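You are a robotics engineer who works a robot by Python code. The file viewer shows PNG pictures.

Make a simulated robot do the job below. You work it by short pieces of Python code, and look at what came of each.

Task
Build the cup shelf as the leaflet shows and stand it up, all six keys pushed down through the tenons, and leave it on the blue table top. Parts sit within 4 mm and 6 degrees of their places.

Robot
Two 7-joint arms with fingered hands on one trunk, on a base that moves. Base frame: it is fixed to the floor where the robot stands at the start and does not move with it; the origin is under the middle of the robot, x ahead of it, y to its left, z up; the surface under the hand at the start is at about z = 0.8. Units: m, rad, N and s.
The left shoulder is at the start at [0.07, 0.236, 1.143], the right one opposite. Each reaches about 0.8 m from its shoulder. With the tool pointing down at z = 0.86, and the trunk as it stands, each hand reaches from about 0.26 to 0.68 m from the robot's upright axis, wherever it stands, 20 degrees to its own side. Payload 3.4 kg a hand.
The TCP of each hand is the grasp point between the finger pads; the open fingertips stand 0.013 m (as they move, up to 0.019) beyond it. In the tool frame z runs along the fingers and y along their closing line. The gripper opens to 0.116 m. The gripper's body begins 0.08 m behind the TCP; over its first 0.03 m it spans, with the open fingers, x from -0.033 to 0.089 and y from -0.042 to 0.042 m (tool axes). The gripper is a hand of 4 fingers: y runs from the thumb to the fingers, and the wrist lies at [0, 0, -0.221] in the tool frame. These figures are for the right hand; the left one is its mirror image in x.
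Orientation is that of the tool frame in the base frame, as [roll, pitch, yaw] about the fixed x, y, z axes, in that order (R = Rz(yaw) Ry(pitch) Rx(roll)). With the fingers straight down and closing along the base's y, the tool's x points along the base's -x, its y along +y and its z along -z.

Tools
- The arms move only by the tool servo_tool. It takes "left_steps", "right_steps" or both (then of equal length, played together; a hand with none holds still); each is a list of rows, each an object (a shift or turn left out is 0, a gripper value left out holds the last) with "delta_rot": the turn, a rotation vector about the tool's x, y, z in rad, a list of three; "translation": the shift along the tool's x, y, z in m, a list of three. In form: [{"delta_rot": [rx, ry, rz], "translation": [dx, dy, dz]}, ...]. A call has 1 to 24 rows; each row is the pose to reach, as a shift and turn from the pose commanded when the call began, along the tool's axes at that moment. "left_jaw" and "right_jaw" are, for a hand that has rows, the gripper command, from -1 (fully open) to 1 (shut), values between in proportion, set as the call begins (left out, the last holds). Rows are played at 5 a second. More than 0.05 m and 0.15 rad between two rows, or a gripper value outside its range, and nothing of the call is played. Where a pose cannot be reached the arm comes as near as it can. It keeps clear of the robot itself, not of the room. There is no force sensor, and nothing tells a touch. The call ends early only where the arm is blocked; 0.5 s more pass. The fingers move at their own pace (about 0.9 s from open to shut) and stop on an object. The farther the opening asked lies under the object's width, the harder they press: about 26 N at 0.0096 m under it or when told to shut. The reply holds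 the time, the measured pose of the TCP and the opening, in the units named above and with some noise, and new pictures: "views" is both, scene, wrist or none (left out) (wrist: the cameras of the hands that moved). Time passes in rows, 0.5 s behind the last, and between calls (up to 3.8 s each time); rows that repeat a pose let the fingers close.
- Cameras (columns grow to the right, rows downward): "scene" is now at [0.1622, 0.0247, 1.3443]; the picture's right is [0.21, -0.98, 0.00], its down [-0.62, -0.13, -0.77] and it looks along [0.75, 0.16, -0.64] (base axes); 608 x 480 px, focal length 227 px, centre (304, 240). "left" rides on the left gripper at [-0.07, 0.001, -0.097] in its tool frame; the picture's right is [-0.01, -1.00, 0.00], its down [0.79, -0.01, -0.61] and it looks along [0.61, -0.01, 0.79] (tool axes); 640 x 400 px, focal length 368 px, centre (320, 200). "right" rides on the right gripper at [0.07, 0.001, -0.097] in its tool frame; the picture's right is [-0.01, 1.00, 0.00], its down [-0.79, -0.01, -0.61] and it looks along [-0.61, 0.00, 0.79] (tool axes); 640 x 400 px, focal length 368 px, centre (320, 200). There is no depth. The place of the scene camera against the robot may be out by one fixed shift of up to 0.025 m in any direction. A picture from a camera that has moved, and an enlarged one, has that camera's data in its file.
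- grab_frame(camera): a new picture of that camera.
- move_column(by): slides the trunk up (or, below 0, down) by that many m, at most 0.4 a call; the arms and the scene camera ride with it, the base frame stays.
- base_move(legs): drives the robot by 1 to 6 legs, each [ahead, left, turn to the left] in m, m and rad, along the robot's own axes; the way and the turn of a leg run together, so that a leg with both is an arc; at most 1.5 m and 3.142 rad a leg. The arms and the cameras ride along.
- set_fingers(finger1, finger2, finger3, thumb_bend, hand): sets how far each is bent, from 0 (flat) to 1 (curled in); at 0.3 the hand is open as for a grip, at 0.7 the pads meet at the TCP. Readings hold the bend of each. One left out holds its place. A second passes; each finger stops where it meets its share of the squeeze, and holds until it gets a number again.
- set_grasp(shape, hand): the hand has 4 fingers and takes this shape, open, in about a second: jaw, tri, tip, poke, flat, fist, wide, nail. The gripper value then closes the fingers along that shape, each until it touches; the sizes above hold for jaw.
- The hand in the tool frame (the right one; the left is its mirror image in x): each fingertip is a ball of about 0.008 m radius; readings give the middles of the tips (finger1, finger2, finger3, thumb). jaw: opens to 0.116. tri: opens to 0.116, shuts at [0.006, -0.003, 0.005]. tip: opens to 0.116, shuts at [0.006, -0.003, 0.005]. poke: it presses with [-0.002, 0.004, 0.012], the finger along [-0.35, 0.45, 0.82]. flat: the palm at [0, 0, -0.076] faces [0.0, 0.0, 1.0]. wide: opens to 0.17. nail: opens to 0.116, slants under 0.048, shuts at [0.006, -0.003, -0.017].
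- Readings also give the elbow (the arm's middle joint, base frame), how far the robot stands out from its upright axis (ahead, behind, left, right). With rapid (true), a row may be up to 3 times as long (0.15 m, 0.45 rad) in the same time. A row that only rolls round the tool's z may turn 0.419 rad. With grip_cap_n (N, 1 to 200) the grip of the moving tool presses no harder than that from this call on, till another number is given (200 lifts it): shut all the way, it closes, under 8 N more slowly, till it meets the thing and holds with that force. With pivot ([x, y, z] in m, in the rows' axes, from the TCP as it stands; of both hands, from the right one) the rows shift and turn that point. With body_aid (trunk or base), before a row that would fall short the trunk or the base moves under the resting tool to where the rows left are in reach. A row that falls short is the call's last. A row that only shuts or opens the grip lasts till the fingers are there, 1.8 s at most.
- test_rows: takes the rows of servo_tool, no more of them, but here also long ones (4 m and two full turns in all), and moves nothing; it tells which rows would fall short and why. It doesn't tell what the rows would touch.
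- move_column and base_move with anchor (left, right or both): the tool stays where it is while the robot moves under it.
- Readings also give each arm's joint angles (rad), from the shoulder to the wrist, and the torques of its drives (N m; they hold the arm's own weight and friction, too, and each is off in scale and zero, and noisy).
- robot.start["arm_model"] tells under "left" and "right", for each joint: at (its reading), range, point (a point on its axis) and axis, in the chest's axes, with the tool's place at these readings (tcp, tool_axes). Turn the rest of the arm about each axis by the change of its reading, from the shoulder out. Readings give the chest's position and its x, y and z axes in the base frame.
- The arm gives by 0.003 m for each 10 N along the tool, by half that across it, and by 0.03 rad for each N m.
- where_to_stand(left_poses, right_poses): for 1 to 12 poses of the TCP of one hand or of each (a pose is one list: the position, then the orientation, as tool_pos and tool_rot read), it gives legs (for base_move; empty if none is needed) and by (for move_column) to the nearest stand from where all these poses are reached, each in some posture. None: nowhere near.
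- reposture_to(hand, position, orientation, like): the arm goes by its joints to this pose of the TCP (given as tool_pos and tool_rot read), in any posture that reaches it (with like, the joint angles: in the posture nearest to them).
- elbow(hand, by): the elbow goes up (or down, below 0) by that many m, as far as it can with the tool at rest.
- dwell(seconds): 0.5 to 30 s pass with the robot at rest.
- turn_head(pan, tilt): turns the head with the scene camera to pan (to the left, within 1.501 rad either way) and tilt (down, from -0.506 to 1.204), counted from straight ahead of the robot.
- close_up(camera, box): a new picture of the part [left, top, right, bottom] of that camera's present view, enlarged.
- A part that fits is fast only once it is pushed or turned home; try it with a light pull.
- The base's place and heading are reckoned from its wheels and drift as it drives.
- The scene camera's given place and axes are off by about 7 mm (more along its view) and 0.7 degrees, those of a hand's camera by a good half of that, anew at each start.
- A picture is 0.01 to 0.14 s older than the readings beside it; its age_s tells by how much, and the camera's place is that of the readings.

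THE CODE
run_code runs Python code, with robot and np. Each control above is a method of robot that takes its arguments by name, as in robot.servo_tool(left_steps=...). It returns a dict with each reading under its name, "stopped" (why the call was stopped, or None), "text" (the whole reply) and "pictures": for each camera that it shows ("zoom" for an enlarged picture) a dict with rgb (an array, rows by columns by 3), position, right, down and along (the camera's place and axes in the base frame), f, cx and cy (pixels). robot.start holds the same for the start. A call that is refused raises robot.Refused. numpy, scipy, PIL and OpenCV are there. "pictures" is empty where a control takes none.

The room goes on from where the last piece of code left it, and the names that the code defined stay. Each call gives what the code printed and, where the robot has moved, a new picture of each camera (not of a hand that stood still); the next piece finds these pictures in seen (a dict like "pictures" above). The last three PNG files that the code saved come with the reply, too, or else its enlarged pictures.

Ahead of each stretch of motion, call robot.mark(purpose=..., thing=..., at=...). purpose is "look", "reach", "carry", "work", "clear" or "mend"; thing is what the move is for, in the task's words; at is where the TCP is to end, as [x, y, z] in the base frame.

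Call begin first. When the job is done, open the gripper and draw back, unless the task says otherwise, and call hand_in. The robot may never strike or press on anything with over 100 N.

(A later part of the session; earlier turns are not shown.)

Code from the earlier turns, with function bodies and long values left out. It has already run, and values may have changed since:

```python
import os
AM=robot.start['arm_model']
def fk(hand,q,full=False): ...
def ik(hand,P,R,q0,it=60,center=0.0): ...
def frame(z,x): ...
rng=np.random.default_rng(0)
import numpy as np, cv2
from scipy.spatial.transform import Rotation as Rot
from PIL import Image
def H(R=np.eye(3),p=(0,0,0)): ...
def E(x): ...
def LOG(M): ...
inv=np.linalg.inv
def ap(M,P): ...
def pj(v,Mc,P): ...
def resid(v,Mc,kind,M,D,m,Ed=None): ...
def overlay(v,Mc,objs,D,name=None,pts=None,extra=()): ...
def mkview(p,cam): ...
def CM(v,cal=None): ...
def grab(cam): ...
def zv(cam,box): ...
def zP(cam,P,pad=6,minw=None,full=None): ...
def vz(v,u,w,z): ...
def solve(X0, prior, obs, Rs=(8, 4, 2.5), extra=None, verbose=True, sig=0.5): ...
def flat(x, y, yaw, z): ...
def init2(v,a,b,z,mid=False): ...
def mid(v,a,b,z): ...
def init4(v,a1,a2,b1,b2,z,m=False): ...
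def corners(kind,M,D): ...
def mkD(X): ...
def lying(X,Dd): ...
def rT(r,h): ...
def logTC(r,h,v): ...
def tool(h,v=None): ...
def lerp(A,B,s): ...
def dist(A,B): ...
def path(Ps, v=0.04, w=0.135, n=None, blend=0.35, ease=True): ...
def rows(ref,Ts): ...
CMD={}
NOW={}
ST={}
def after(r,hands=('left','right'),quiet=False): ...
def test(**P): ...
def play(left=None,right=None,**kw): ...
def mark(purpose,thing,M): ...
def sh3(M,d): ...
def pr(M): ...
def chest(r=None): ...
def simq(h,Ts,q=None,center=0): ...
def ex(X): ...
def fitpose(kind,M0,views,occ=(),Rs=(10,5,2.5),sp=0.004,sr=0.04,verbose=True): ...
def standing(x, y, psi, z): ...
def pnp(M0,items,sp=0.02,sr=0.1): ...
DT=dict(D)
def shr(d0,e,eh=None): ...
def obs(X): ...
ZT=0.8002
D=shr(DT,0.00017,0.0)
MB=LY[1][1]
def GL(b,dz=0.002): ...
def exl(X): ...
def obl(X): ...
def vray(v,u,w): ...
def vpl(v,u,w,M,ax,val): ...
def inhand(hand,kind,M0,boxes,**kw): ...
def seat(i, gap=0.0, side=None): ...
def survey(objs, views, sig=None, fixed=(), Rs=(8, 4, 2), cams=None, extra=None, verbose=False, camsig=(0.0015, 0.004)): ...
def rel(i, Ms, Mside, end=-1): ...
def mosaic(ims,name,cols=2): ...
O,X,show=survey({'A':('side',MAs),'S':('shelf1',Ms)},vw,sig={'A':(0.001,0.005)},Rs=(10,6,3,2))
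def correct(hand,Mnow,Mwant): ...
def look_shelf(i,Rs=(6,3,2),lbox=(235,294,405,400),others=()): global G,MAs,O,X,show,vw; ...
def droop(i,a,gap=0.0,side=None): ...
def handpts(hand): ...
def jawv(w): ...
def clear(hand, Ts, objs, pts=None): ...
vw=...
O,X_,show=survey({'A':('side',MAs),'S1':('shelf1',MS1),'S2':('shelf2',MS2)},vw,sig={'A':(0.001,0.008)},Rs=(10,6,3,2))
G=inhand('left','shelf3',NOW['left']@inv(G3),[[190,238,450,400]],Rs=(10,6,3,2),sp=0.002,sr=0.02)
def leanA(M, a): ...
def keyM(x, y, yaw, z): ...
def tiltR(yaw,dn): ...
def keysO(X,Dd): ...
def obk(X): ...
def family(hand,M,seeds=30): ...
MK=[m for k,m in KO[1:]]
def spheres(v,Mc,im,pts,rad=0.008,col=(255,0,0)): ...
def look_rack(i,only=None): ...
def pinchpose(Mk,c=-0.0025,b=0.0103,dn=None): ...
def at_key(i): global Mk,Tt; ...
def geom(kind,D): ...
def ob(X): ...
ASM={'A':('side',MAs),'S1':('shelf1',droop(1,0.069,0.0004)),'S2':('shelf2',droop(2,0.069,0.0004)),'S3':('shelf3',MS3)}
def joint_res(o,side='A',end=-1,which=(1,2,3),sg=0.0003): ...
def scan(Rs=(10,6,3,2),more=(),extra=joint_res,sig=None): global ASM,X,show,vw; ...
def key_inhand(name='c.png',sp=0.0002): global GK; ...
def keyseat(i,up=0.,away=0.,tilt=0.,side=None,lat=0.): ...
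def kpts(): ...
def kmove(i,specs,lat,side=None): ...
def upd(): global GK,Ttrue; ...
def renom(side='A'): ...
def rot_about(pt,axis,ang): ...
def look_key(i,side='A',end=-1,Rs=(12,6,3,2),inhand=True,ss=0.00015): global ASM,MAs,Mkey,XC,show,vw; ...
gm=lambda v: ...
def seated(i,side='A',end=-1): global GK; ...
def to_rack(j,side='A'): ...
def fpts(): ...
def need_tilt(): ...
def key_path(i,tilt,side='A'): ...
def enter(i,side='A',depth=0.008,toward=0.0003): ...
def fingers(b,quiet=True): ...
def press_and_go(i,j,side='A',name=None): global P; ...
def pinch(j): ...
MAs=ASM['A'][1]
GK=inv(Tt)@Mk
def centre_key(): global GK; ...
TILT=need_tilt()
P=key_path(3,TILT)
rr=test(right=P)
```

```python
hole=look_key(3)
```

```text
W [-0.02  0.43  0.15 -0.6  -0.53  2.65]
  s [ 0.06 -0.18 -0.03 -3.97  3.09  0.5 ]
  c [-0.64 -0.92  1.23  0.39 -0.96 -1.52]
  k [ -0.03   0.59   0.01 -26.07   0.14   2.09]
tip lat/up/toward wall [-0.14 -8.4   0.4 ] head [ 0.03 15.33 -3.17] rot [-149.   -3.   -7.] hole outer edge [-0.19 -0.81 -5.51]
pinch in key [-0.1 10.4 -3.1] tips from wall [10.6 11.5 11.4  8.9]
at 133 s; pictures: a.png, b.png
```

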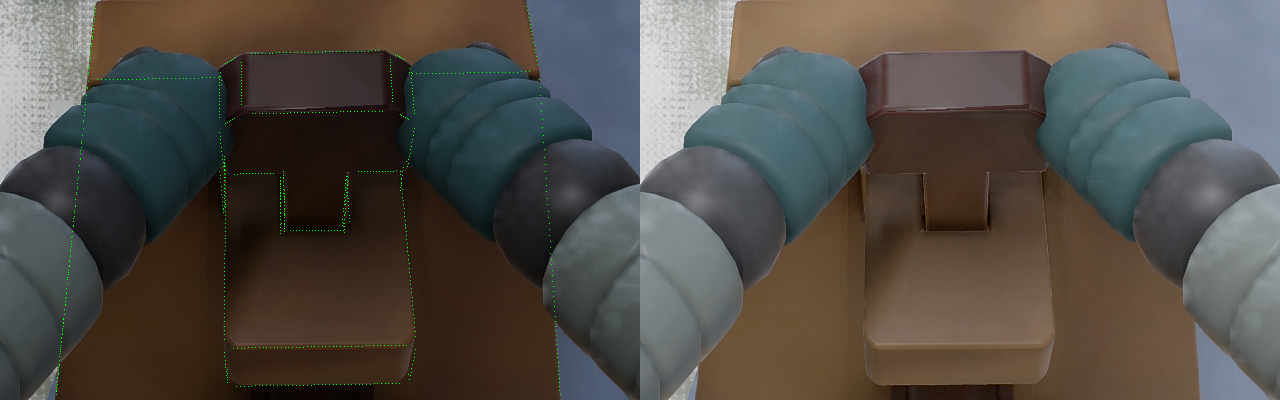

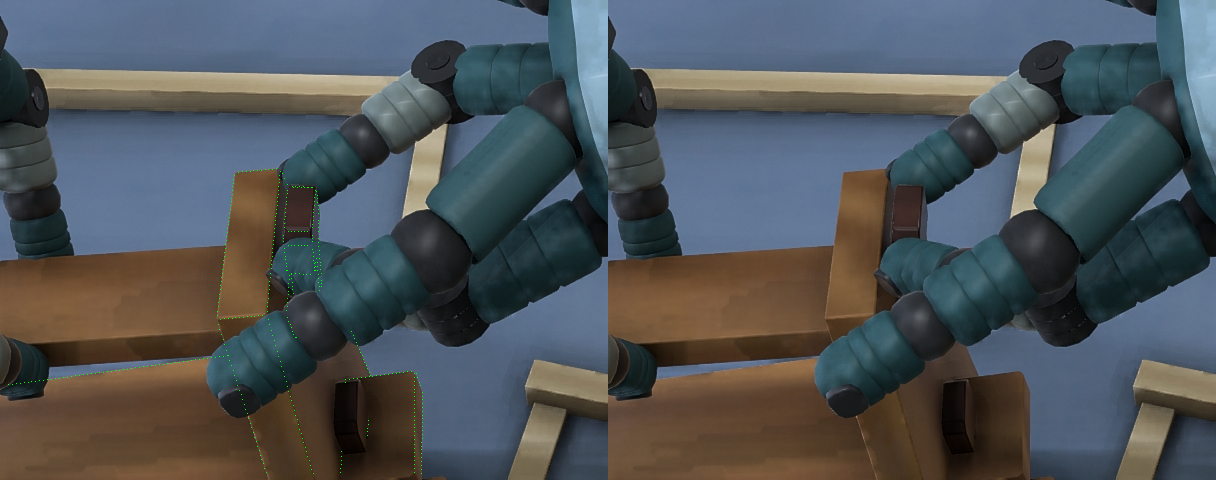

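```python
fingers(0.575); seated(3)
```

```text
[[-0.0194, 0.0273, 0.0053], [-0.0196, -0.0275, 0.0042]]
  W [ 0.11 -0.08  0.05 -0.12  0.99  0.21]
  s [-0.04  0.09  0.04 -5.07  0.38  0.3 ]
  c [-0.51 -0.98  1.51 -0.49 -1.38 -3.2 ]
  k [ -0.13  -0.44  -0.56 -22.04  40.98  14.61]
tip lat/up/toward wall [  0.22 -24.61   0.08] head [-0.13 -0.61 -0.43] rot [-21.  42.  14.] hole outer edge [-0.15 -0.73 -5.4 ]
pinch in key [ 0.7 25.8 -6.6] tips from wall [10.3 11.9 12.6  8.8]
key in shelf [-0.01  0.47  0.02]
at 134 s; pictures: scene, a.png, b.png
```

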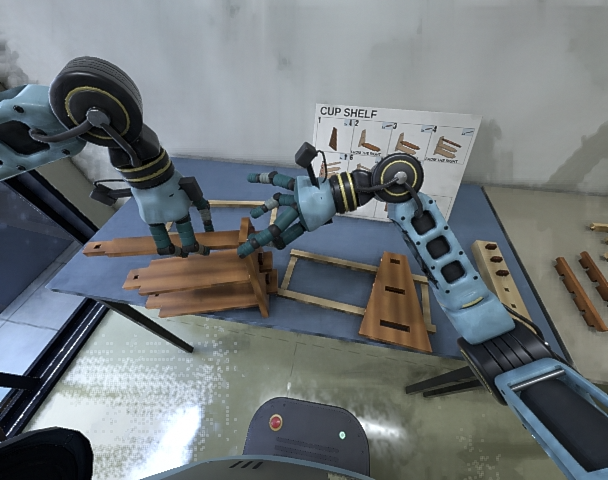

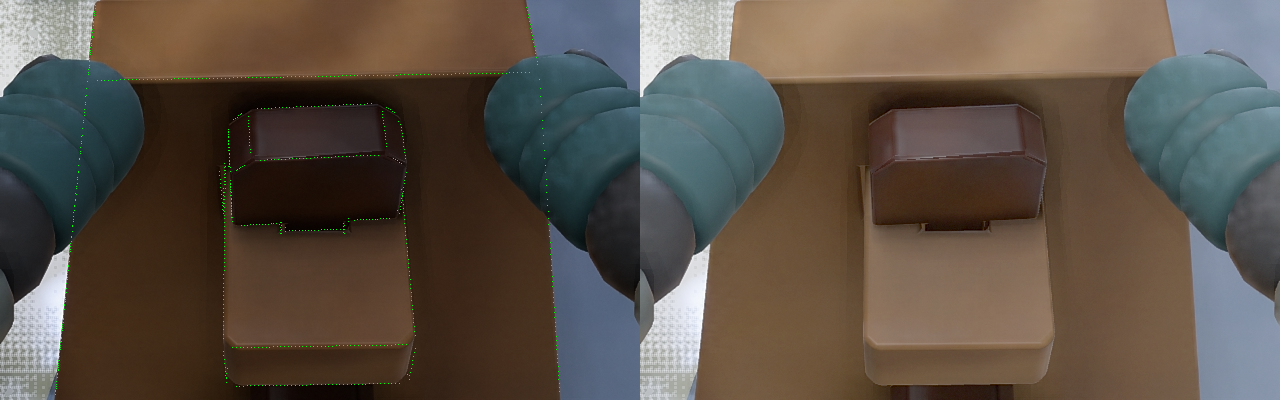

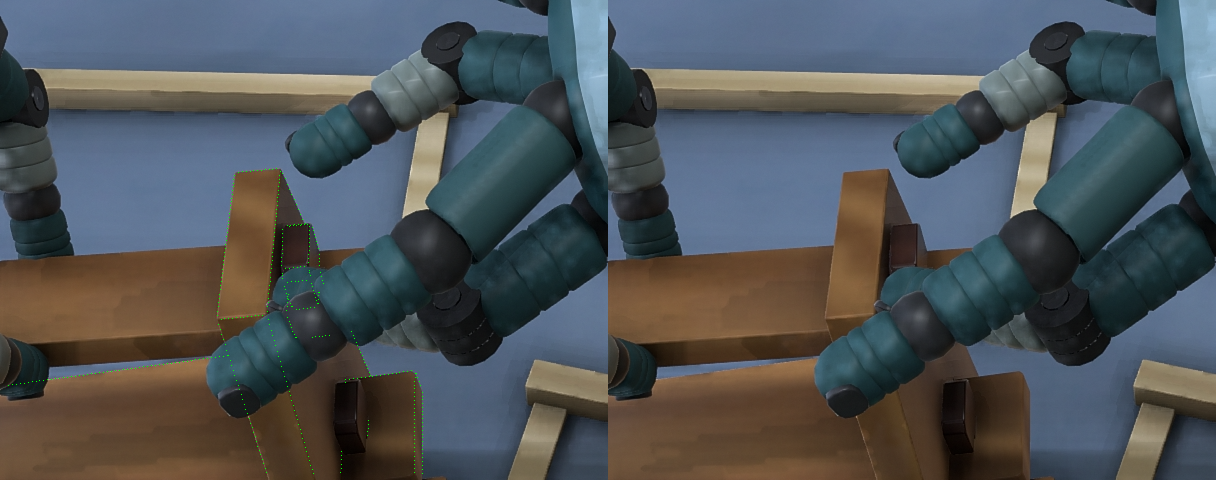

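```python
press_and_go(3,None)
NOW['left']=tool('left')
# rail in the left hand, and the side seen from the left camera
GL3=inv(NOW['left'])@ASM['S3'][1]; print(GL3,G)
def sideAt(x,y,hd,lean,z=ZT):
    # hd: heading of the outer face's normal; lean>0: top outward, rocking on the foot's edge
    c=np.array([np.cos(hd),np.sin(hd),0]);b=np.array([0,0,1.]);M=H(np.stack([np.cross(b,c),b,c],1),(x,y,z));e=0.007*np.sign(lean)
    return M@H(p=(0,0,e))@E([0,0,0,lean,0,0])@H(p=(0,0,-e))
def railAt(Ms,relp,gap=0.0004): return seat(3,gap,Ms)@H(p=(0,-.122,0))@E([0,0,0,relp,0,0])@H(p=(0,.122,0))
hdA=np.arctan2(MAs[1,2],MAs[0,2]);print(hdA)
AX,AY=0.62,0.455
def LT(Ms,relp): return railAt(Ms,relp)@inv(ASM['S3'][1])@CMD['left']
A0=sideAt(MAs[0,3],MAs[1,3],hdA,-0.03,MAs[2,3]); A1=sideAt(AX,AY,np.pi/2,-0.025,MAs[2,3])
l0=sh3(LT(A0,0.075),(0,0,0.004)); l1=sh3(LT(A0,0.08),(0,0,0.048)); l3=sh3(LT(A1,0.08),(0,0,0.048)); l4=sh3(LT(A1,0.08),(0,0,0.012))
tot=np.pi/2-hdA-2*np.pi;print(np.degrees(tot))
def midk(s):
    M=H(Rot.from_euler('z',tot*s).as_matrix()@l1[:3,:3],l1[:3,3]+(l3[:3,3]-l1[:3,3])*s+np.array([0.012*np.sin(np.pi*s),0,0]));return M
PL=path([CMD['left'],l0,l1,midk(1/3),midk(2/3),l3,l4],v=[0.004,0.012,0.03,0.03,0.03,0.012],w=[0.03,.1,0.125,0.125,0.125,.1],blend=0.4)
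Q=simq('left',PL);print(len(PL));print(np.round(Q[::4],2),np.round(Q[-1],2))
# later poses from the new stand
Cn=sh3(chest(),(0,0.19,0))
def fam2(hand,M,C,seeds=25):
    L=inv(C)@M;rg=np.array(AM[hand]['range']);out=[]
    for k in range(seeds):
        q,e,m=ik(hand,L[:3,3],L[:3,:3],rng.uniform(rg[:,0],rg[:,1]),60,0.15)
        if e<0.001 and m>0.1 and not any(np.abs(q-o).max()<0.35 for o in out): out.append(q)
    for q in sorted(out,key=lambda q:q[0]): print('  ',np.round(q,2),np.round(ap(C,fk(hand,q,True)[2][3]),2))
GSL=H(frame([0,0,-1],[0,-1,0]),(0,0.13,0.0025))
for nm,hd_,M_ in[('L free','left',sideAt(AX,AY,np.pi/2,-0.173)@GSL),('L lean','left',sideAt(AX,AY,np.pi/2,0.08)@GSL),('R holdB','right',sideAt(AX,0.17,-np.pi/2,0)@H(frame([0,0,-1],[0,1,0]),(0,0.097,0.0025))),('key6','right',pinchpose(MK[5])),('key4','right',pinchpose(MK[3]))]:
    print(nm);fam2(hd_,M_,Cn)
```

```text
[[-0.0189, 0.0104, 0.005], [-0.0186, -0.0099, 0.0057]]
right pos [0.6107 0.1539 1.0473] err mm [-2.19  0.17  1.7 ] mrad [ 4.2 -6.   5.3] open 0.1443 q [0.709, 0.159, -0.665, 1.777, -1.555, 1.241, -2.321]
t 135.7 chest [0.2025, 0.0757, 1.1443]
[[-0.0035 -0.9993  0.0362 -0.0334]
 [-0.9999  0.004   0.0131  0.0031]
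 [-0.0132 -0.0362 -0.9993  0.0042]
 [ 0.      0.      0.      1.    ]] [[-0.0059 -0.9989  0.0461 -0.0332]
 [-0.9998  0.0067  0.0163  0.0021]
 [-0.0166 -0.046  -0.9988  0.0028]
 [ 0.      0.      0.      1.    ]]
-1.3235332728122198
-194.1671294227228
38
[[ 1.82  1.23 -1.57  2.18 -1.34  1.68  1.2   0.    0.33]
 [ 1.88  1.17 -1.53  2.14 -1.29  1.78  1.23  0.    0.22]
 [ 1.9   1.16 -1.5   2.09 -1.26  1.84  0.92  0.    0.17]
 [ 1.87  1.17 -1.48  2.05 -1.29  1.85  0.37  0.    0.15]
 [ 1.85  1.2  -1.46  2.02 -1.32  1.86 -0.17  0.    0.14]
 [ 1.83  1.22 -1.44  1.99 -1.34  1.87 -0.72  0.    0.14]
 [ 1.81  1.25 -1.43  1.97 -1.36  1.88 -1.26  0.    0.13]
 [ 1.8   1.28 -1.41  1.95 -1.37  1.88 -1.8   0.    0.13]
 [ 1.78  1.31 -1.4   1.93 -1.37  1.89 -2.34  0.    0.12]
 [ 1.73  1.35 -1.43  1.96 -1.42  1.81 -2.53  0.    0.19]] [ 1.72  1.35 -1.44  1.97 -1.42  1.8  -2.53  0.    0.21]
L free
   [-1.02  2.17  0.14  1.62  0.48  1.32  2.23] [0.43 0.66 1.2 ]
   [-1.01  2.26  0.05  1.62 -2.56 -1.37 -0.99] [0.44 0.65 1.21]
   [ 0.09  0.56  0.21  1.62  1.98 -1.77  0.21] [0.33 0.59 0.92]
   [ 1.34  1.35 -1.85  1.62 -0.1   1.24  2.67] [0.36 0.7  1.12]
L lean
   [ 0.1   0.67  0.09  1.37  2.3  -1.78  0.02] [0.33 0.61 0.94]
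   [ 0.19  1.04 -0.41  1.37  2.73 -1.58 -0.26] [0.33 0.67 1.  ]
   [ 0.36  1.16 -0.72  1.37 -0.24  1.54  2.76] [0.34 0.68 1.03]
R holdB
   [ 0.01  0.21 -0.08  1.74  1.76 -1.44  0.16] [ 0.32 -0.09  0.88]
   [ 0.69  0.96 -1.26  1.74 -0.23  0.81  2.67] [ 0.41 -0.24  1.01]
   [ 1.28  0.94 -2.01  1.74  0.36  0.83  2.25] [ 0.46 -0.24  1.08]
   [ 1.43  0.89 -2.21  1.74 -2.62 -0.88 -1.01] [ 0.48 -0.23  1.1 ]
key6
   [ 0.1   1.11 -0.16  1.13  2.25 -0.34  0.4 ] [ 0.33 -0.28  1.02]
   [ 0.1   0.89  0.17  1.13 -1.42  0.53 -2.55] [ 0.33 -0.25  0.98]
   [ 0.1   1.12 -0.17  1.13 -0.87  0.34 -2.75] [ 0.33 -0.28  1.02]
   [ 0.29  0.54  0.61  1.13 -1.96  0.87 -2.61] [ 0.38 -0.19  0.93]
   [ 0.38  0.45  0.75  1.13  1.03 -0.97  0.47] [ 0.4  -0.17  0.93]
   [ 0.7   0.24  1.21  1.13  0.57 -1.21  0.2 ] [ 0.46 -0.12  0.95]
   [ 0.75  1.37 -1.27  1.13  0.53  0.28  2.58] [ 0.35 -0.3   1.09]
   [ 0.84  1.37 -1.39  1.13 -2.54 -0.29 -0.61] [ 0.35 -0.3   1.09]
   [ 1.22  1.37 -1.86  1.13 -2.27 -0.34 -0.77] [ 0.36 -0.3   1.11]
   [ 1.29  1.36 -1.96  1.13  0.92  0.35  2.34] [ 0.37 -0.3   1.11]
key4
   [-0.84  1.34  0.37  1.42  0.31  0.25  2.62] [ 0.27 -0.3   1.09]
   [-0.52  1.04  0.41  1.42 -0.96  0.35 -2.71] [ 0.25 -0.28  1.02]
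   [-0.5   1.02  0.42  1.42  2.11 -0.37  0.47] [ 0.25 -0.27  1.01]
   [-0.48  1.74 -0.43  1.42 -1.77 -0.53 -1.16] [ 0.33 -0.31  1.16]
   [-0.33  0.82  0.53  1.42 -1.43  0.56 -2.52] [ 0.26 -0.24  0.97]
   [ 0.3   1.64 -1.06  1.42  1.16  0.42  2.06] [ 0.31 -0.31  1.14]
   [ 0.33  0.25  1.09  1.42  0.89 -1.26  0.38] [ 0.38 -0.12  0.9 ]
   [ 0.85  1.63 -1.58  1.42  1.08  0.39  2.1 ] [ 0.3  -0.31  1.14]
   [ 1.4   0.27  2.09  1.42 -0.31 -1.54 -0.51] [ 0.54 -0.13  1.09]
   [ 1.46  1.64 -2.14  1.42 -2.15 -0.36 -0.99] [ 0.29 -0.31  1.13]
   [1.81 0.59 2.46 1.42 2.31 1.3  2.25] [ 0.5  -0.2   1.17]
at 136 s; pictures: scene, right
```

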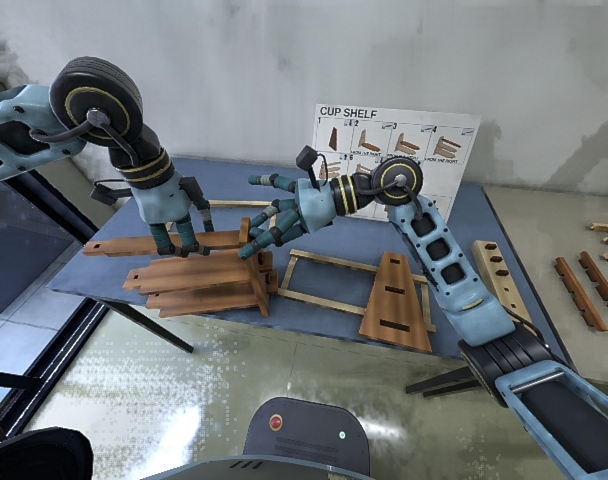

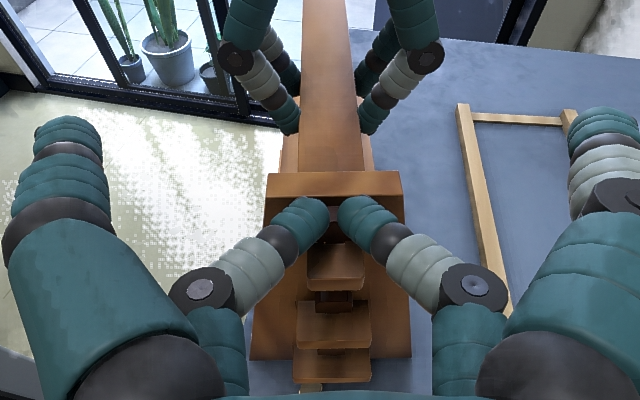

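```python
GSB=H(frame([0,0,-1],[0,1,0]),(0,0.097,0.0025)); TgB=MB@GSB
n_=MAs[:3,2];hov=sh3(TgB,(0,0,0.075))
k0=sh3(CMD['right'],n_*0.004+np.array([0,0,0.008]));k1=sh3(CMD['right'],n_*0.07+np.array([0,0,0.005]))
k2=lerp(k1,hov,0.55);k2[:3,3]=[0.625,-0.04,0.99]
PR=path([CMD['right'],k0,k1,k2,hov],v=[0.01,0.028,0.04,0.04],w=0.135)
PL=[CMD['left']]*4+path([CMD['left'],l0,l1],v=[0.003,0.008],w=[0.018,.1])
print(len(PR),len(PL),np.round(simq('right',PR)[-1],2))
N=max(len(PR),len(PL));PL+=[PL[-1]]*(N-len(PL));PR+=[PR[-1]]*(N-len(PR))
rr=test(left=PL,right=PR)
if rr['text'].startswith('every'):
    mark('carry','cup shelf frame',l4); r=play(left=PL,right=PR); print(r['left_fingertips'])
```

```text
21 15 [ 0.83  0.68 -0.83  2.07 -1.99  2.   -0.38  0.    0.01]
every row is in reach
left fingertips at the last pose, as now bent (base frame): [[0.454, 0.427, 1.053], [0.474, 0.394, 1.052], [0.511, 0.417, 1.052], [0.491, 0.449, 1.052]]
right fingertips at the last pose, as now bent (base frame): [[0.668, -0.018, 0.902], [0.616, 0.041, 0.895], [0.612, 0.06, 0.896], [0.633, 0.137, 0.902]]
left pos [0.5893 0.258  1.054 ] err mm [ 2.39 -1.46  0.61] mrad [-1.6  2.8  3.9] open 0.0289 q [1.951, 1.14, -1.527, 2.107, -1.22, 1.829, 1.246]
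right pos [ 0.6192 -0.1377  0.8998] err mm [ 0.01 -0.5  -0.17] mrad [-1.7 -6.6  7.1] open 0.1443 q [1.045, 0.799, -1.063, 2.093, -1.843, 1.838, -0.312]
t 140.3 chest [0.2041, 0.0765, 1.1413]
[[-0.0184, 0.0223, 0.0046], [0.0191, 0.0221, 0.0039], [0.0197, -0.0208, 0.0038], [-0.018, -0.021, 0.0039]]
at 140 s; pictures: scene, right, left
```

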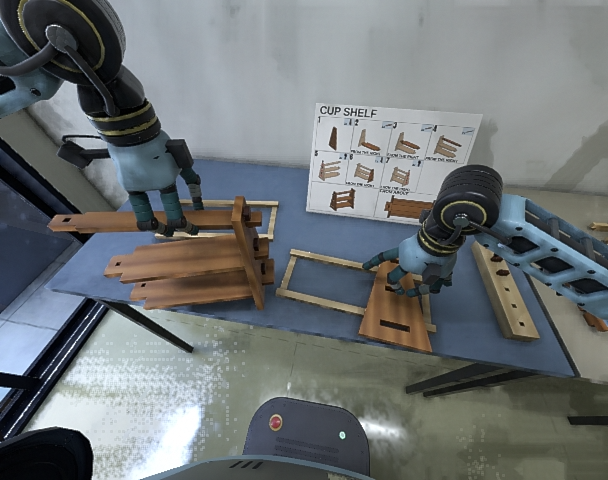

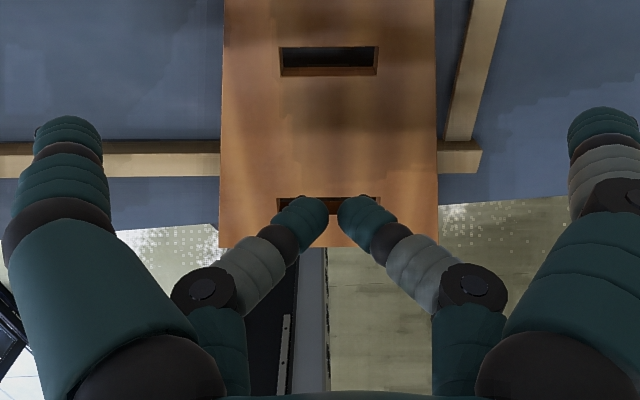

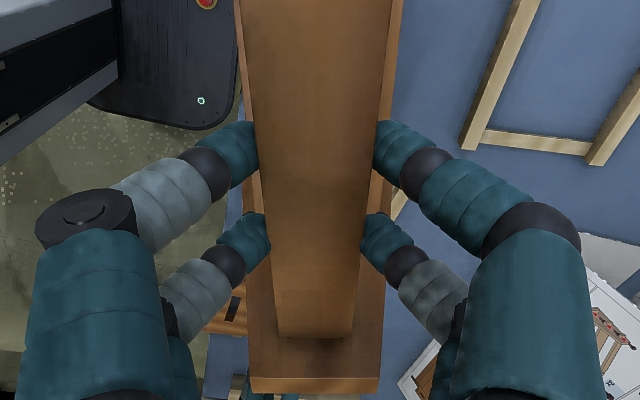

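```python
NOW['left']=tool('left')
def asm_from_side(Ma,p1=-0.069,p2=-0.069,p3=0.075):
    def sh_(i,p): return seat(i,0.0005,Ma)@H(p=(0,-.122,0))@E([0,0,0,p,0,0])@H(p=(0,.122,0))
    return {'A':('side',Ma),'S1':('shelf1',sh_(1,p1)),'S2':('shelf2',sh_(2,p2)),'S3':('shelf3',sh_(3,p3))}
def asm_from_hand(p3=0.075,**kw):
    M3=tool('left')@GL3; Ma=M3@inv(asm_from_side(np.eye(4),p3=p3)['S3'][1]); return asm_from_side(Ma,p3=p3,**kw)
GL3=G.copy()
ASM=asm_from_hand()
def lviews():
    a=grab('left');b=zv('left',[185,240,441,400]);a['only']=b['only']=['A','S3'];return [a,b]
scan(Rs=(20,14,8,4,2),more=lviews(),sig={k:(0.004,0.03) for k in ASM})
def sheet(name='a.png',idx=(0,1,2,3)):
    ims=[]
    for i in idx: show(i,'t.png');ims.append(np.array(Image.open('t.png')))
    os.remove('t.png');mosaic(ims,name)
sheet('a.png',(0,1,3,6));print(inv(tool('left')@CMrel) if False else '')
```

```text
A [ -4.93   1.39  -1.05   4.02  -5.72 -16.54] sd [0.11 0.16 0.06 0.34 0.79 0.65]
  S1 [-4.11  0.94  1.51  1.11 18.51 -4.57] sd [0.09 0.07 0.15 0.77 1.35 0.5 ]
  S2 [-2.09  0.45  1.54  3.   20.06 -3.71] sd [0.09 0.06 0.12 0.57 0.79 0.47]
  S3 [-0.33  0.29  1.8   3.11 19.23 -9.89] sd [0.1  0.05 0.1  0.63 1.61 0.63]
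  left [-1.07  0.08 -0.25  0.18 -0.43  1.47] sd [0.17 0.33 0.17 1.78 0.83 1.  ]
tip across/gap/up mm [ -0.3  -39.29   2.29] pitch(+far end up)/roll/yaw mrad [-71.9   1.6  -0.1]
tip across/gap/up mm [  0.47 -39.45   2.08] pitch(+far end up)/roll/yaw mrad [-70.    3.2   0.7]
tip across/gap/up mm [ -0.01 -39.45  -2.35] pitch(+far end up)/roll/yaw mrad [74.1  3.3 -2.8]
[[ 0.9699  0.008   0.2435  0.6063]
 [ 0.2433  0.0186 -0.9698  0.1674]
 [-0.0123  0.9998  0.0161  0.8462]
 [ 0.      0.      0.      1.    ]]
at 140 s; pictures: a.png
```

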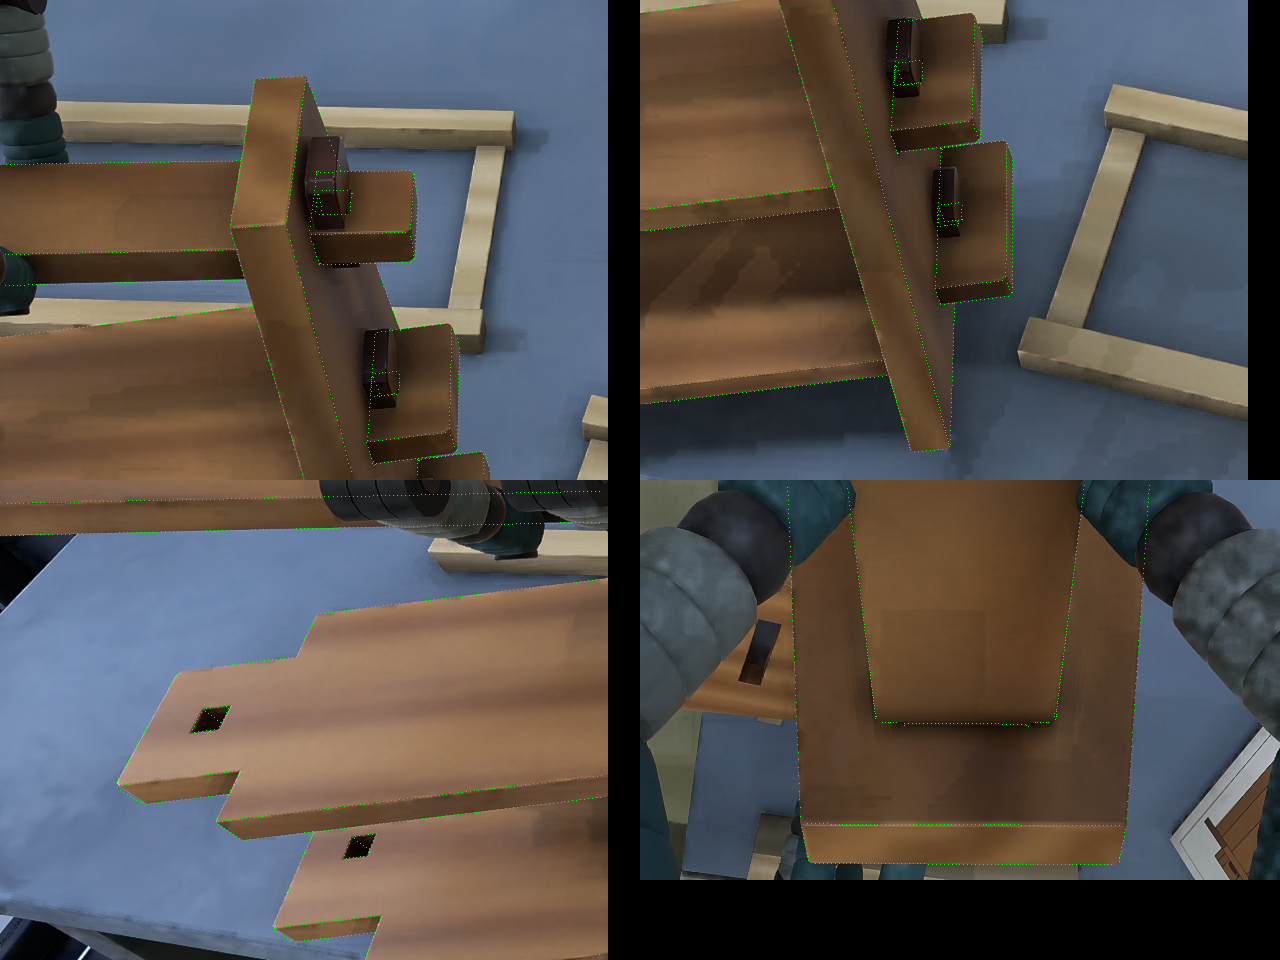

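```python
NOW['left']=tool('left');GL3=inv(NOW['left'])@ASM['S3'][1];Ma=ASM['A'][1]
hdA=np.arctan2(Ma[1,2],Ma[0,2]);tot=np.pi/2-hdA-2*np.pi
W_=H(Rot.from_euler('z',tot).as_matrix());W_[:3,3]=np.array([AX,AY,Ma[2,3]])-W_[:3,:3]@Ma[:3,3]
l1=CMD['left'].copy();l3=W_@l1
sp=np.ones(24);sp[0]=0.66;sp[-1]=0.5;s_=np.cumsum(sp)/sp.sum();print(abs(tot)/sp.sum(),l3[:3,3])
PL=[midk(s) for s in s_]
pts=np.vstack([corners(k,inv(l1)@M_,DT) for k,M_ in ASM.values()])
allp=np.array([ap(M_,pts) for M_ in PL]);print(allp.min((0,1)),allp.max((0,1)))
rr=test(left=PL)
if rr['text'].startswith('every'):
    mark('carry','cup shelf frame',sh3(l3,(0,0,-0.046))); r=play(left=PL); print(r['left_fingertips'])
    ASM={k:(kd,W_@M_) for k,(kd,M_) in ASM.items()}
```

```text
0.1462678571130386 [0.6164 0.3609 1.0534]
[0.481  0.1325 0.8452] [0.8025 0.4872 1.0726]
left hand would fall short: row 22, 23, 24 (row 22: joint 3, 7 at its end (1 is at the shoulder); short by 0.0 m and 0.89 rad; another posture of the arm reaches the last pose; with body_aid the robot looks for a place from which the rows are in reach)
left fingertips at the last pose, as now bent (base frame): [[0.507, 0.516, 1.053], [0.496, 0.552, 1.052], [0.455, 0.539, 1.052], [0.466, 0.503, 1.052]]
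at 140 s; pictures: scene
```

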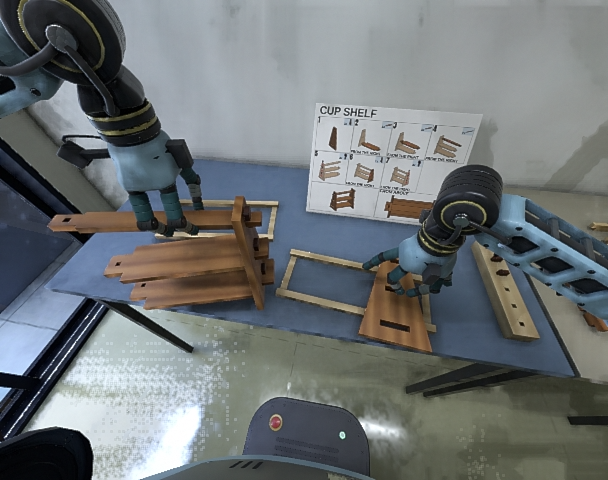

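```python
def scan(Rs=(10,6,3,2),more=(),extra=joint_res,sig=None):
    global ASM,show,vw,X
    vf=grab('scene');A_=ASM['A'][1]
    pts=[ap(A_,[0,.19,0]),ap(A_,[0.02,.05,-0.01]),ap(ASM['S1'][1],[0.01,.11,0]),ap(ASM['S2'][1],[0,.11,0]),ap(ASM['S3'][1],[0,.11,0])]
    vw=[zP('scene',p,full=vf) for p in pts]+list(more)
    O,X,show=survey(ASM,vw,sig=sig or {k:(0.002,0.012) for k in ASM},Rs=Rs,extra=extra)
    ASM={k:(ASM[k][0],O[k]) for k in ASM}
    for i in(1,2,3): rel(i,O['S%d'%i],O['A'])
    print(O['A']);print('free tips',np.round([ap(O['S%d'%i],[0,.155,0]) for i in(1,2,3)],4).ravel())
def scan_rigid(Rs=(24,14,8,4),more=()):
    global ASM
    vf=grab('scene');A_=ASM['A'][1]
    vv=[zP('scene',np.vstack([corners(k,M_,DT) for k,M_ in ASM.values()]),full=vf,pad=10)]
    c0=A_@H(p=(0,0.12,-0.1))
    def ob(X): W_=c0@E(X['w'])@inv(c0);return D,[(v,CM(v),[(k,W_@M_) for k,M_ in ASM.values()],[]) for v in vv]
    X_,sd=solve({'w':np.zeros(6)},{'w':(0,np.r_[[.005]*3,[.04]*3])},ob,Rs=Rs,verbose=False);print('rigid',X_['w']*1000)
    W_=c0@E(X_['w'])@inv(c0);ASM={k:(kd,W_@M_) for k,(kd,M_) in ASM.items()}
scan_rigid();scan(more=lviews());sheet('a.png',(0,1,3,6))
```

```text
rigid [-0.2572  0.326   0.0639 -0.6668 -1.1394  1.5057]
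  A [-0.1  -0.43 -0.08  0.17  0.5  -3.1 ] sd [0.24 0.17 0.06 0.33 0.72 0.96]
  S1 [ 0.07  0.1  -0.27  0.78  1.69  1.22] sd [0.09 0.07 0.15 0.79 1.38 0.51]
  S2 [ 0.22  0.13 -0.32  0.5   1.19  1.06] sd [0.09 0.06 0.12 0.58 0.75 0.48]
  S3 [ 0.19  0.01 -0.14  2.59  1.5   3.05] sd [0.11 0.05 0.11 0.68 1.51 0.69]
  left [-1.18  0.16 -0.28  0.96 -0.41 -0.71] sd [0.18 0.34 0.17 1.84 1.06 1.06]
tip across/gap/up mm [ -0.07 -39.3    2.33] pitch(+far end up)/roll/yaw mrad [-71.3   0.3   0.5]
tip across/gap/up mm [  0.56 -39.41   2.11] pitch(+far end up)/roll/yaw mrad [-69.7   1.3   1.2]
tip across/gap/up mm [  0.12 -39.46  -2.46] pitch(+far end up)/roll/yaw mrad [76.5  1.5 -0.1]
[[ 0.97    0.0094  0.2428  0.6061]
 [ 0.2426  0.0195 -0.9699  0.1672]
 [-0.0139  0.9998  0.0166  0.8462]
 [ 0.      0.      0.      1.    ]]
free tips [0.5387 0.436  0.8558 0.5399 0.4377 0.9401 0.5411 0.4399 1.0628]
at 140 s; pictures: a.png
```

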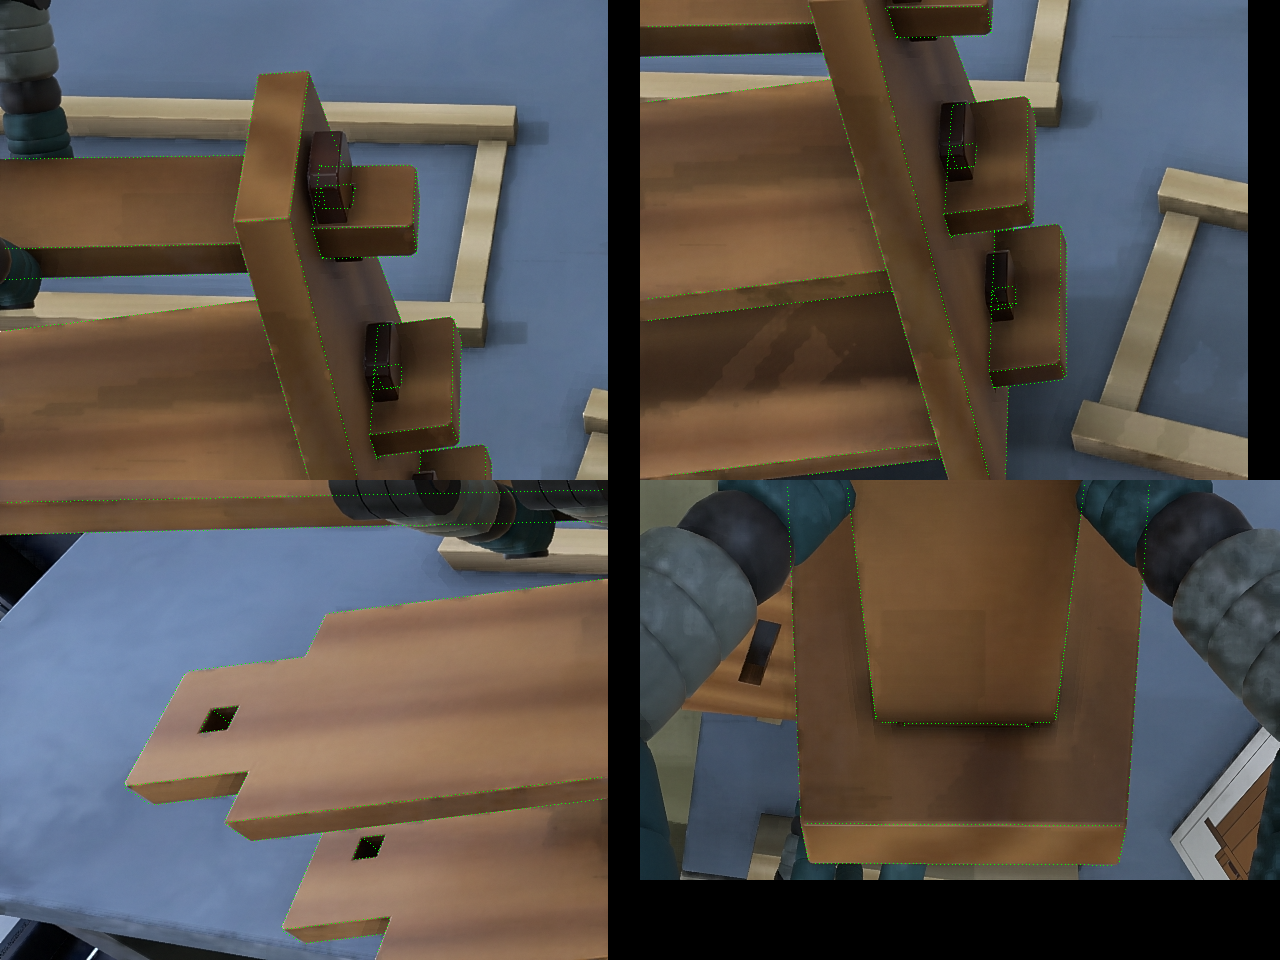

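```python
def rows(ref,Ts):
    out=[];prev=np.zeros(3)
    for M in Ts:
        d=LOG(inv(ref)@M);w=d[3:];n=np.linalg.norm(w)
        if n>2:
            w2=w*(1-2*np.pi/n)
            if np.linalg.norm(w2-prev)<np.linalg.norm(w-prev): w=w2
        prev=w;out.append(dict(translation=[float(a) for a in d[:3]],delta_rot=[float(a) for a in w]))
    return out
print(np.round(simq('left',PL)[-3:],2))
rr=test(left=PL)
if rr['text'].startswith('every'):
    mark('carry','cup shelf frame',sh3(l3,(0,0,-0.046))); r=play(left=PL); print(r['left_fingertips'])
    ASM={k:(kd,W_@M_) for k,(kd,M_) in ASM.items()}
```

```text
[[ 1.81  1.31 -1.42  1.94 -1.37  1.89 -2.28  0.    0.11]
 [ 1.81  1.32 -1.42  1.93 -1.37  1.9  -2.44  0.    0.11]
 [ 1.81  1.32 -1.41  1.93 -1.37  1.9  -2.52  0.    0.11]]
every row is in reach
left fingertips at the last pose, as now bent (base frame): [[0.507, 0.516, 1.053], [0.496, 0.552, 1.052], [0.455, 0.539, 1.052], [0.466, 0.503, 1.052]]
left pos [0.6145 0.3589 1.0544] err mm [-1.93 -2.07  1.1 ] mrad [-1.2  8.   2.9] open 0.0289 q [1.766, 1.316, -1.358, 1.936, -1.37, 1.916, -2.494]
t 145.7 chest [0.2039, 0.0757, 1.1441]
[[-0.0184, 0.0223, 0.0046], [0.0191, 0.0221, 0.0039], [0.0197, -0.0208, 0.0038], [-0.018, -0.021, 0.0039]]
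at 146 s; pictures: scene, left
```

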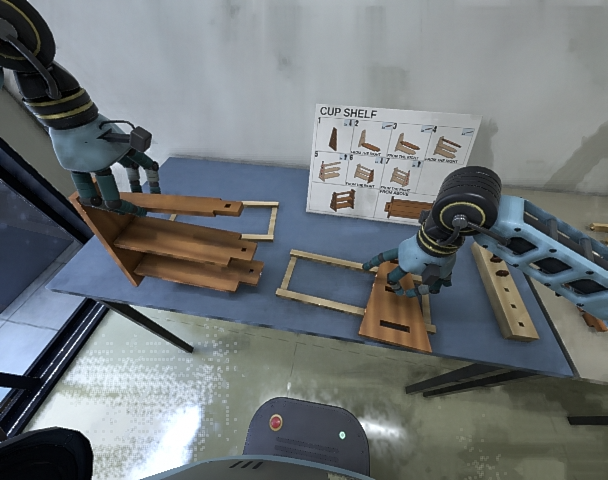

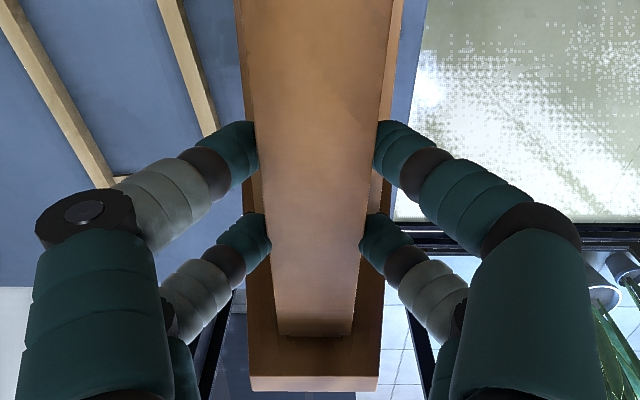

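```python
scan_rigid();scan(more=lviews());sheet('a.png',(0,1,3,6))
print(ap(inv(ASM['S3'][1])@tool('left'),ST['r']['left_fingertips']))
```

```text
rigid [ 1.7928  0.2754 -4.4008  7.8568 -4.4761  6.6342]
  A [-0.35 -0.76  0.33  5.24 -4.58  1.45] sd [0.09 0.14 0.14 0.69 1.65 0.52]
  S1 [-0.24 -0.26 -0.95 -3.06  0.13  3.24] sd [0.1  0.11 0.21 1.18 1.98 0.61]
  S2 [-0.36 -0.22 -0.6  -1.72 -2.52  1.32] sd [0.09 0.08 0.15 0.69 0.92 0.45]
  S3 [-0.84 -0.78 -0.89 -1.59  0.38  1.34] sd [0.16 0.18 0.16 0.71 1.68 0.75]
  left [-0.7  -0.2   1.26 -4.39 -1.81 -3.38] sd [0.24 0.38 0.26 2.06 1.02 0.95]
tip across/gap/up mm [  0.73 -39.07   2.8 ] pitch(+far end up)/roll/yaw mrad [-79.6   1.8   8.3]
tip across/gap/up mm [  1.07 -38.68   2.72] pitch(+far end up)/roll/yaw mrad [-76.7   0.2   7.2]
tip across/gap/up mm [  0.27 -38.82  -2.23] pitch(+far end up)/roll/yaw mrad [69.7  3.5  5.8]
[[-0.9999 -0.0057  0.0098  0.6185]
 [ 0.0098 -0.0036  0.9999  0.4501]
 [-0.0057  1.      0.0036  0.8448]
 [ 0.      0.      0.      1.    ]]
free tips [0.6176 0.1731 0.8559 0.6164 0.1723 0.9408 0.616  0.1719 1.0631]
[[-0.02   -0.0141 -0.0021]
 [-0.0197 -0.0515  0.0007]
 [ 0.0232 -0.052   0.0011]
 [ 0.0233 -0.0144 -0.001 ]]
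at 146 s; pictures: a.png
```

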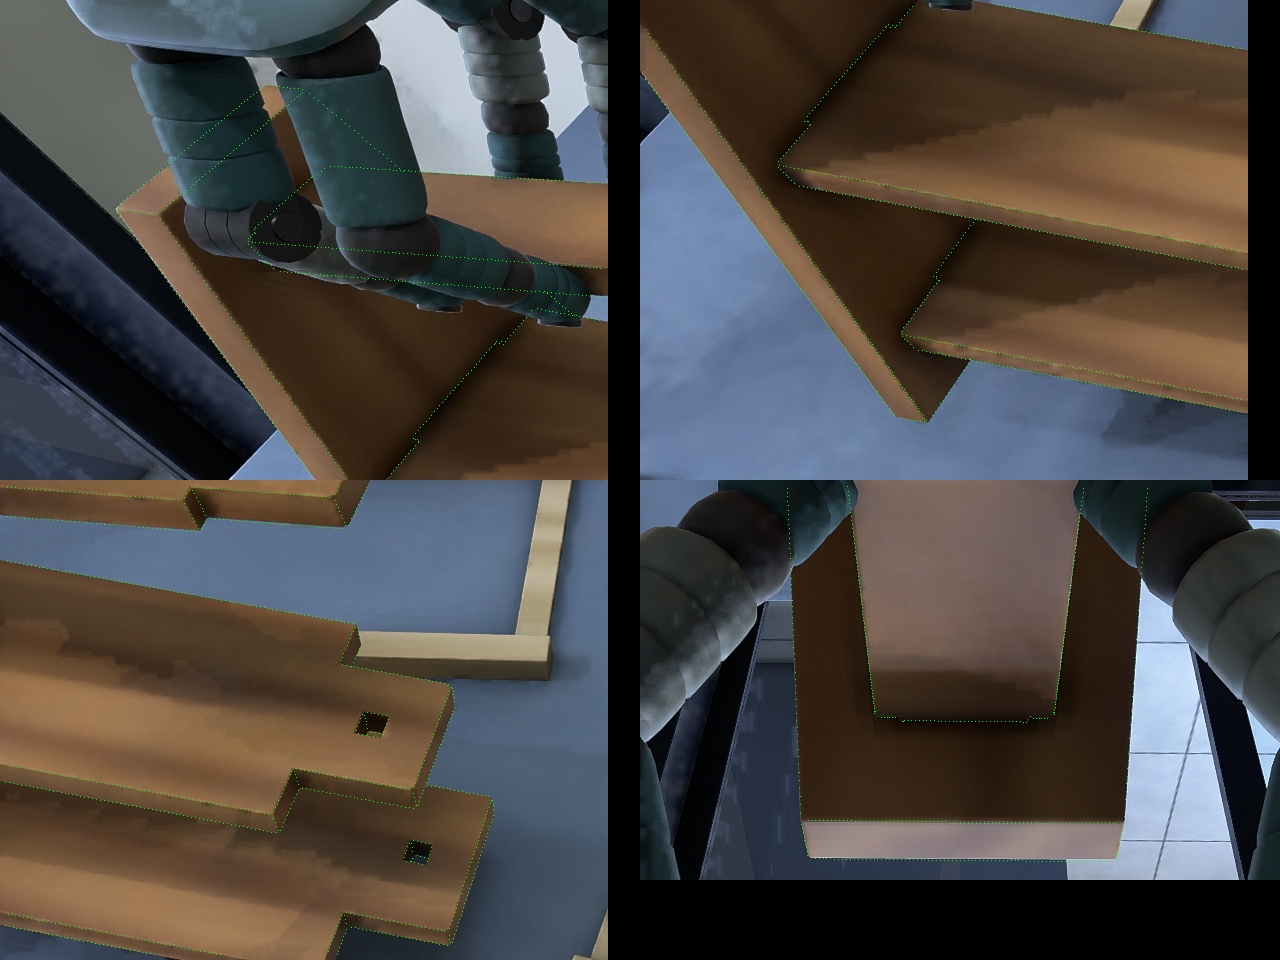

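```python
NOW['left']=tool('left');M3=ASM['S3'][1];base=CMD['left'].copy()
def LT(Ms,relp): return railAt(Ms,relp,0.0005)@inv(M3)@base
ZS=0.7985
def Aat(l,dz=0): return sideAt(AX,AY,np.pi/2,l,ZS+dz)
keys_=[base,LT(Aat(-0.018,0.006),0.075),LT(Aat(-0.02),0.05),LT(Aat(-0.06),0.0),LT(Aat(-0.172),-0.058)]
PL=path(keys_,v=[0.012,0.003,0.005,0.006],w=[0.05,0.03,0.04,0.04]);print(len(PL),np.round(simq('left',PL)[-1],2))
rr=test(left=PL)
if rr['text'].startswith('every'):
    mark('carry','cup shelf frame',PL[-1]); r=play(left=PL)
    ASM=asm_from_side(Aat(-0.172),p1=0.068,p3=-0.058)
```

```text
15 [ 1.65  1.17 -1.51  2.08 -1.66  1.9  -2.29  0.    0.11]
every row is in reach
left fingertips at the last pose, as now bent (base frame): [[0.517, 0.494, 0.973], [0.506, 0.528, 0.984], [0.465, 0.515, 0.984], [0.476, 0.48, 0.973]]
left pos [0.6189 0.3353 0.982 ] err mm [-0.71  1.17  2.62] mrad [-4.9  4.   8.4] open 0.029 q [1.676, 1.166, -1.52, 2.079, -1.644, 1.901, -2.269]
t 149.1 chest [0.2036, 0.0768, 1.1451]
at 149 s; pictures: scene, left
```

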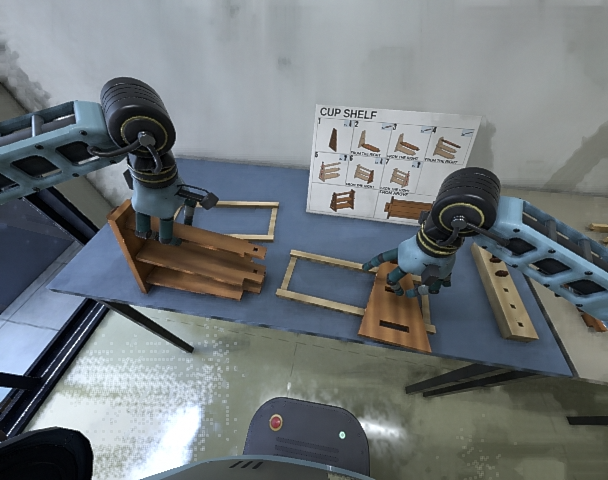

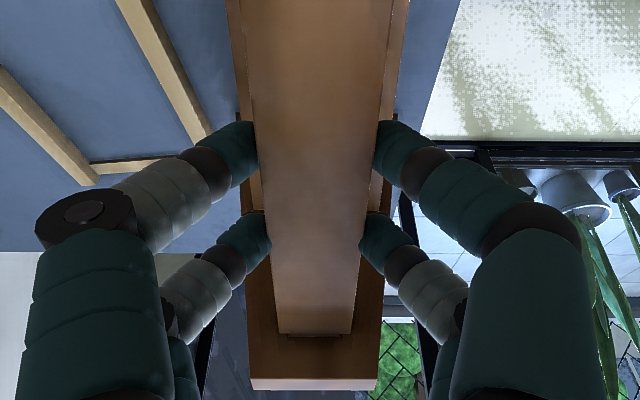

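```python
scan_rigid();scan(more=lviews(),Rs=(14,8,4,2),sig={k:(0.002,0.025) for k in ASM});sheet('a.png',(0,1,3,6))
```

```text
rigid [-1.372  -1.3391  2.5653 -3.3931 11.8719 14.0469]
  A [ -2.27   0.39   0.35  -2.44  -8.53 -13.94] sd [0.1  0.13 0.13 0.57 1.86 0.56]
  S1 [-0.55 -0.26  0.87  1.7  15.49 -7.11] sd [0.11 0.09 0.21 1.23 1.9  0.56]
  S2 [ 1.05  0.52  0.13 -3.84 10.91 -7.52] sd [0.09 0.04 0.16 1.22 2.15 0.61]
  S3 [ 1.92  0.76  3.12 20.51 15.1  -7.65] sd [0.12 0.05 0.19 1.05 1.84 0.7 ]
  left [-0.16 -1.74 -0.31 -0.44 -1.46 -1.04] sd [0.2  0.4  0.22 2.19 1.01 1.01]
tip across/gap/up mm [  0.45 -39.45  -2.11] pitch(+far end up)/roll/yaw mrad [72.1  2.1  2.5]
tip across/gap/up mm [  0.74 -38.78   2.52] pitch(+far end up)/roll/yaw mrad [-70.4  -3.6   0.1]
tip across/gap/up mm [  0.44 -38.78   1.37] pitch(+far end up)/roll/yaw mrad [-35.1   0.8   0.2]
[[-1.      0.0001 -0.0033  0.6208]
 [-0.0033 -0.1769  0.9842  0.4583]
 [-0.0004  0.9842  0.1769  0.7997]
 [ 0.      0.      0.      1.    ]]
free tips [0.622  0.1763 0.8041 0.621  0.1677 0.8477 0.6213 0.1509 0.938 ]
at 149 s; pictures: a.png
```

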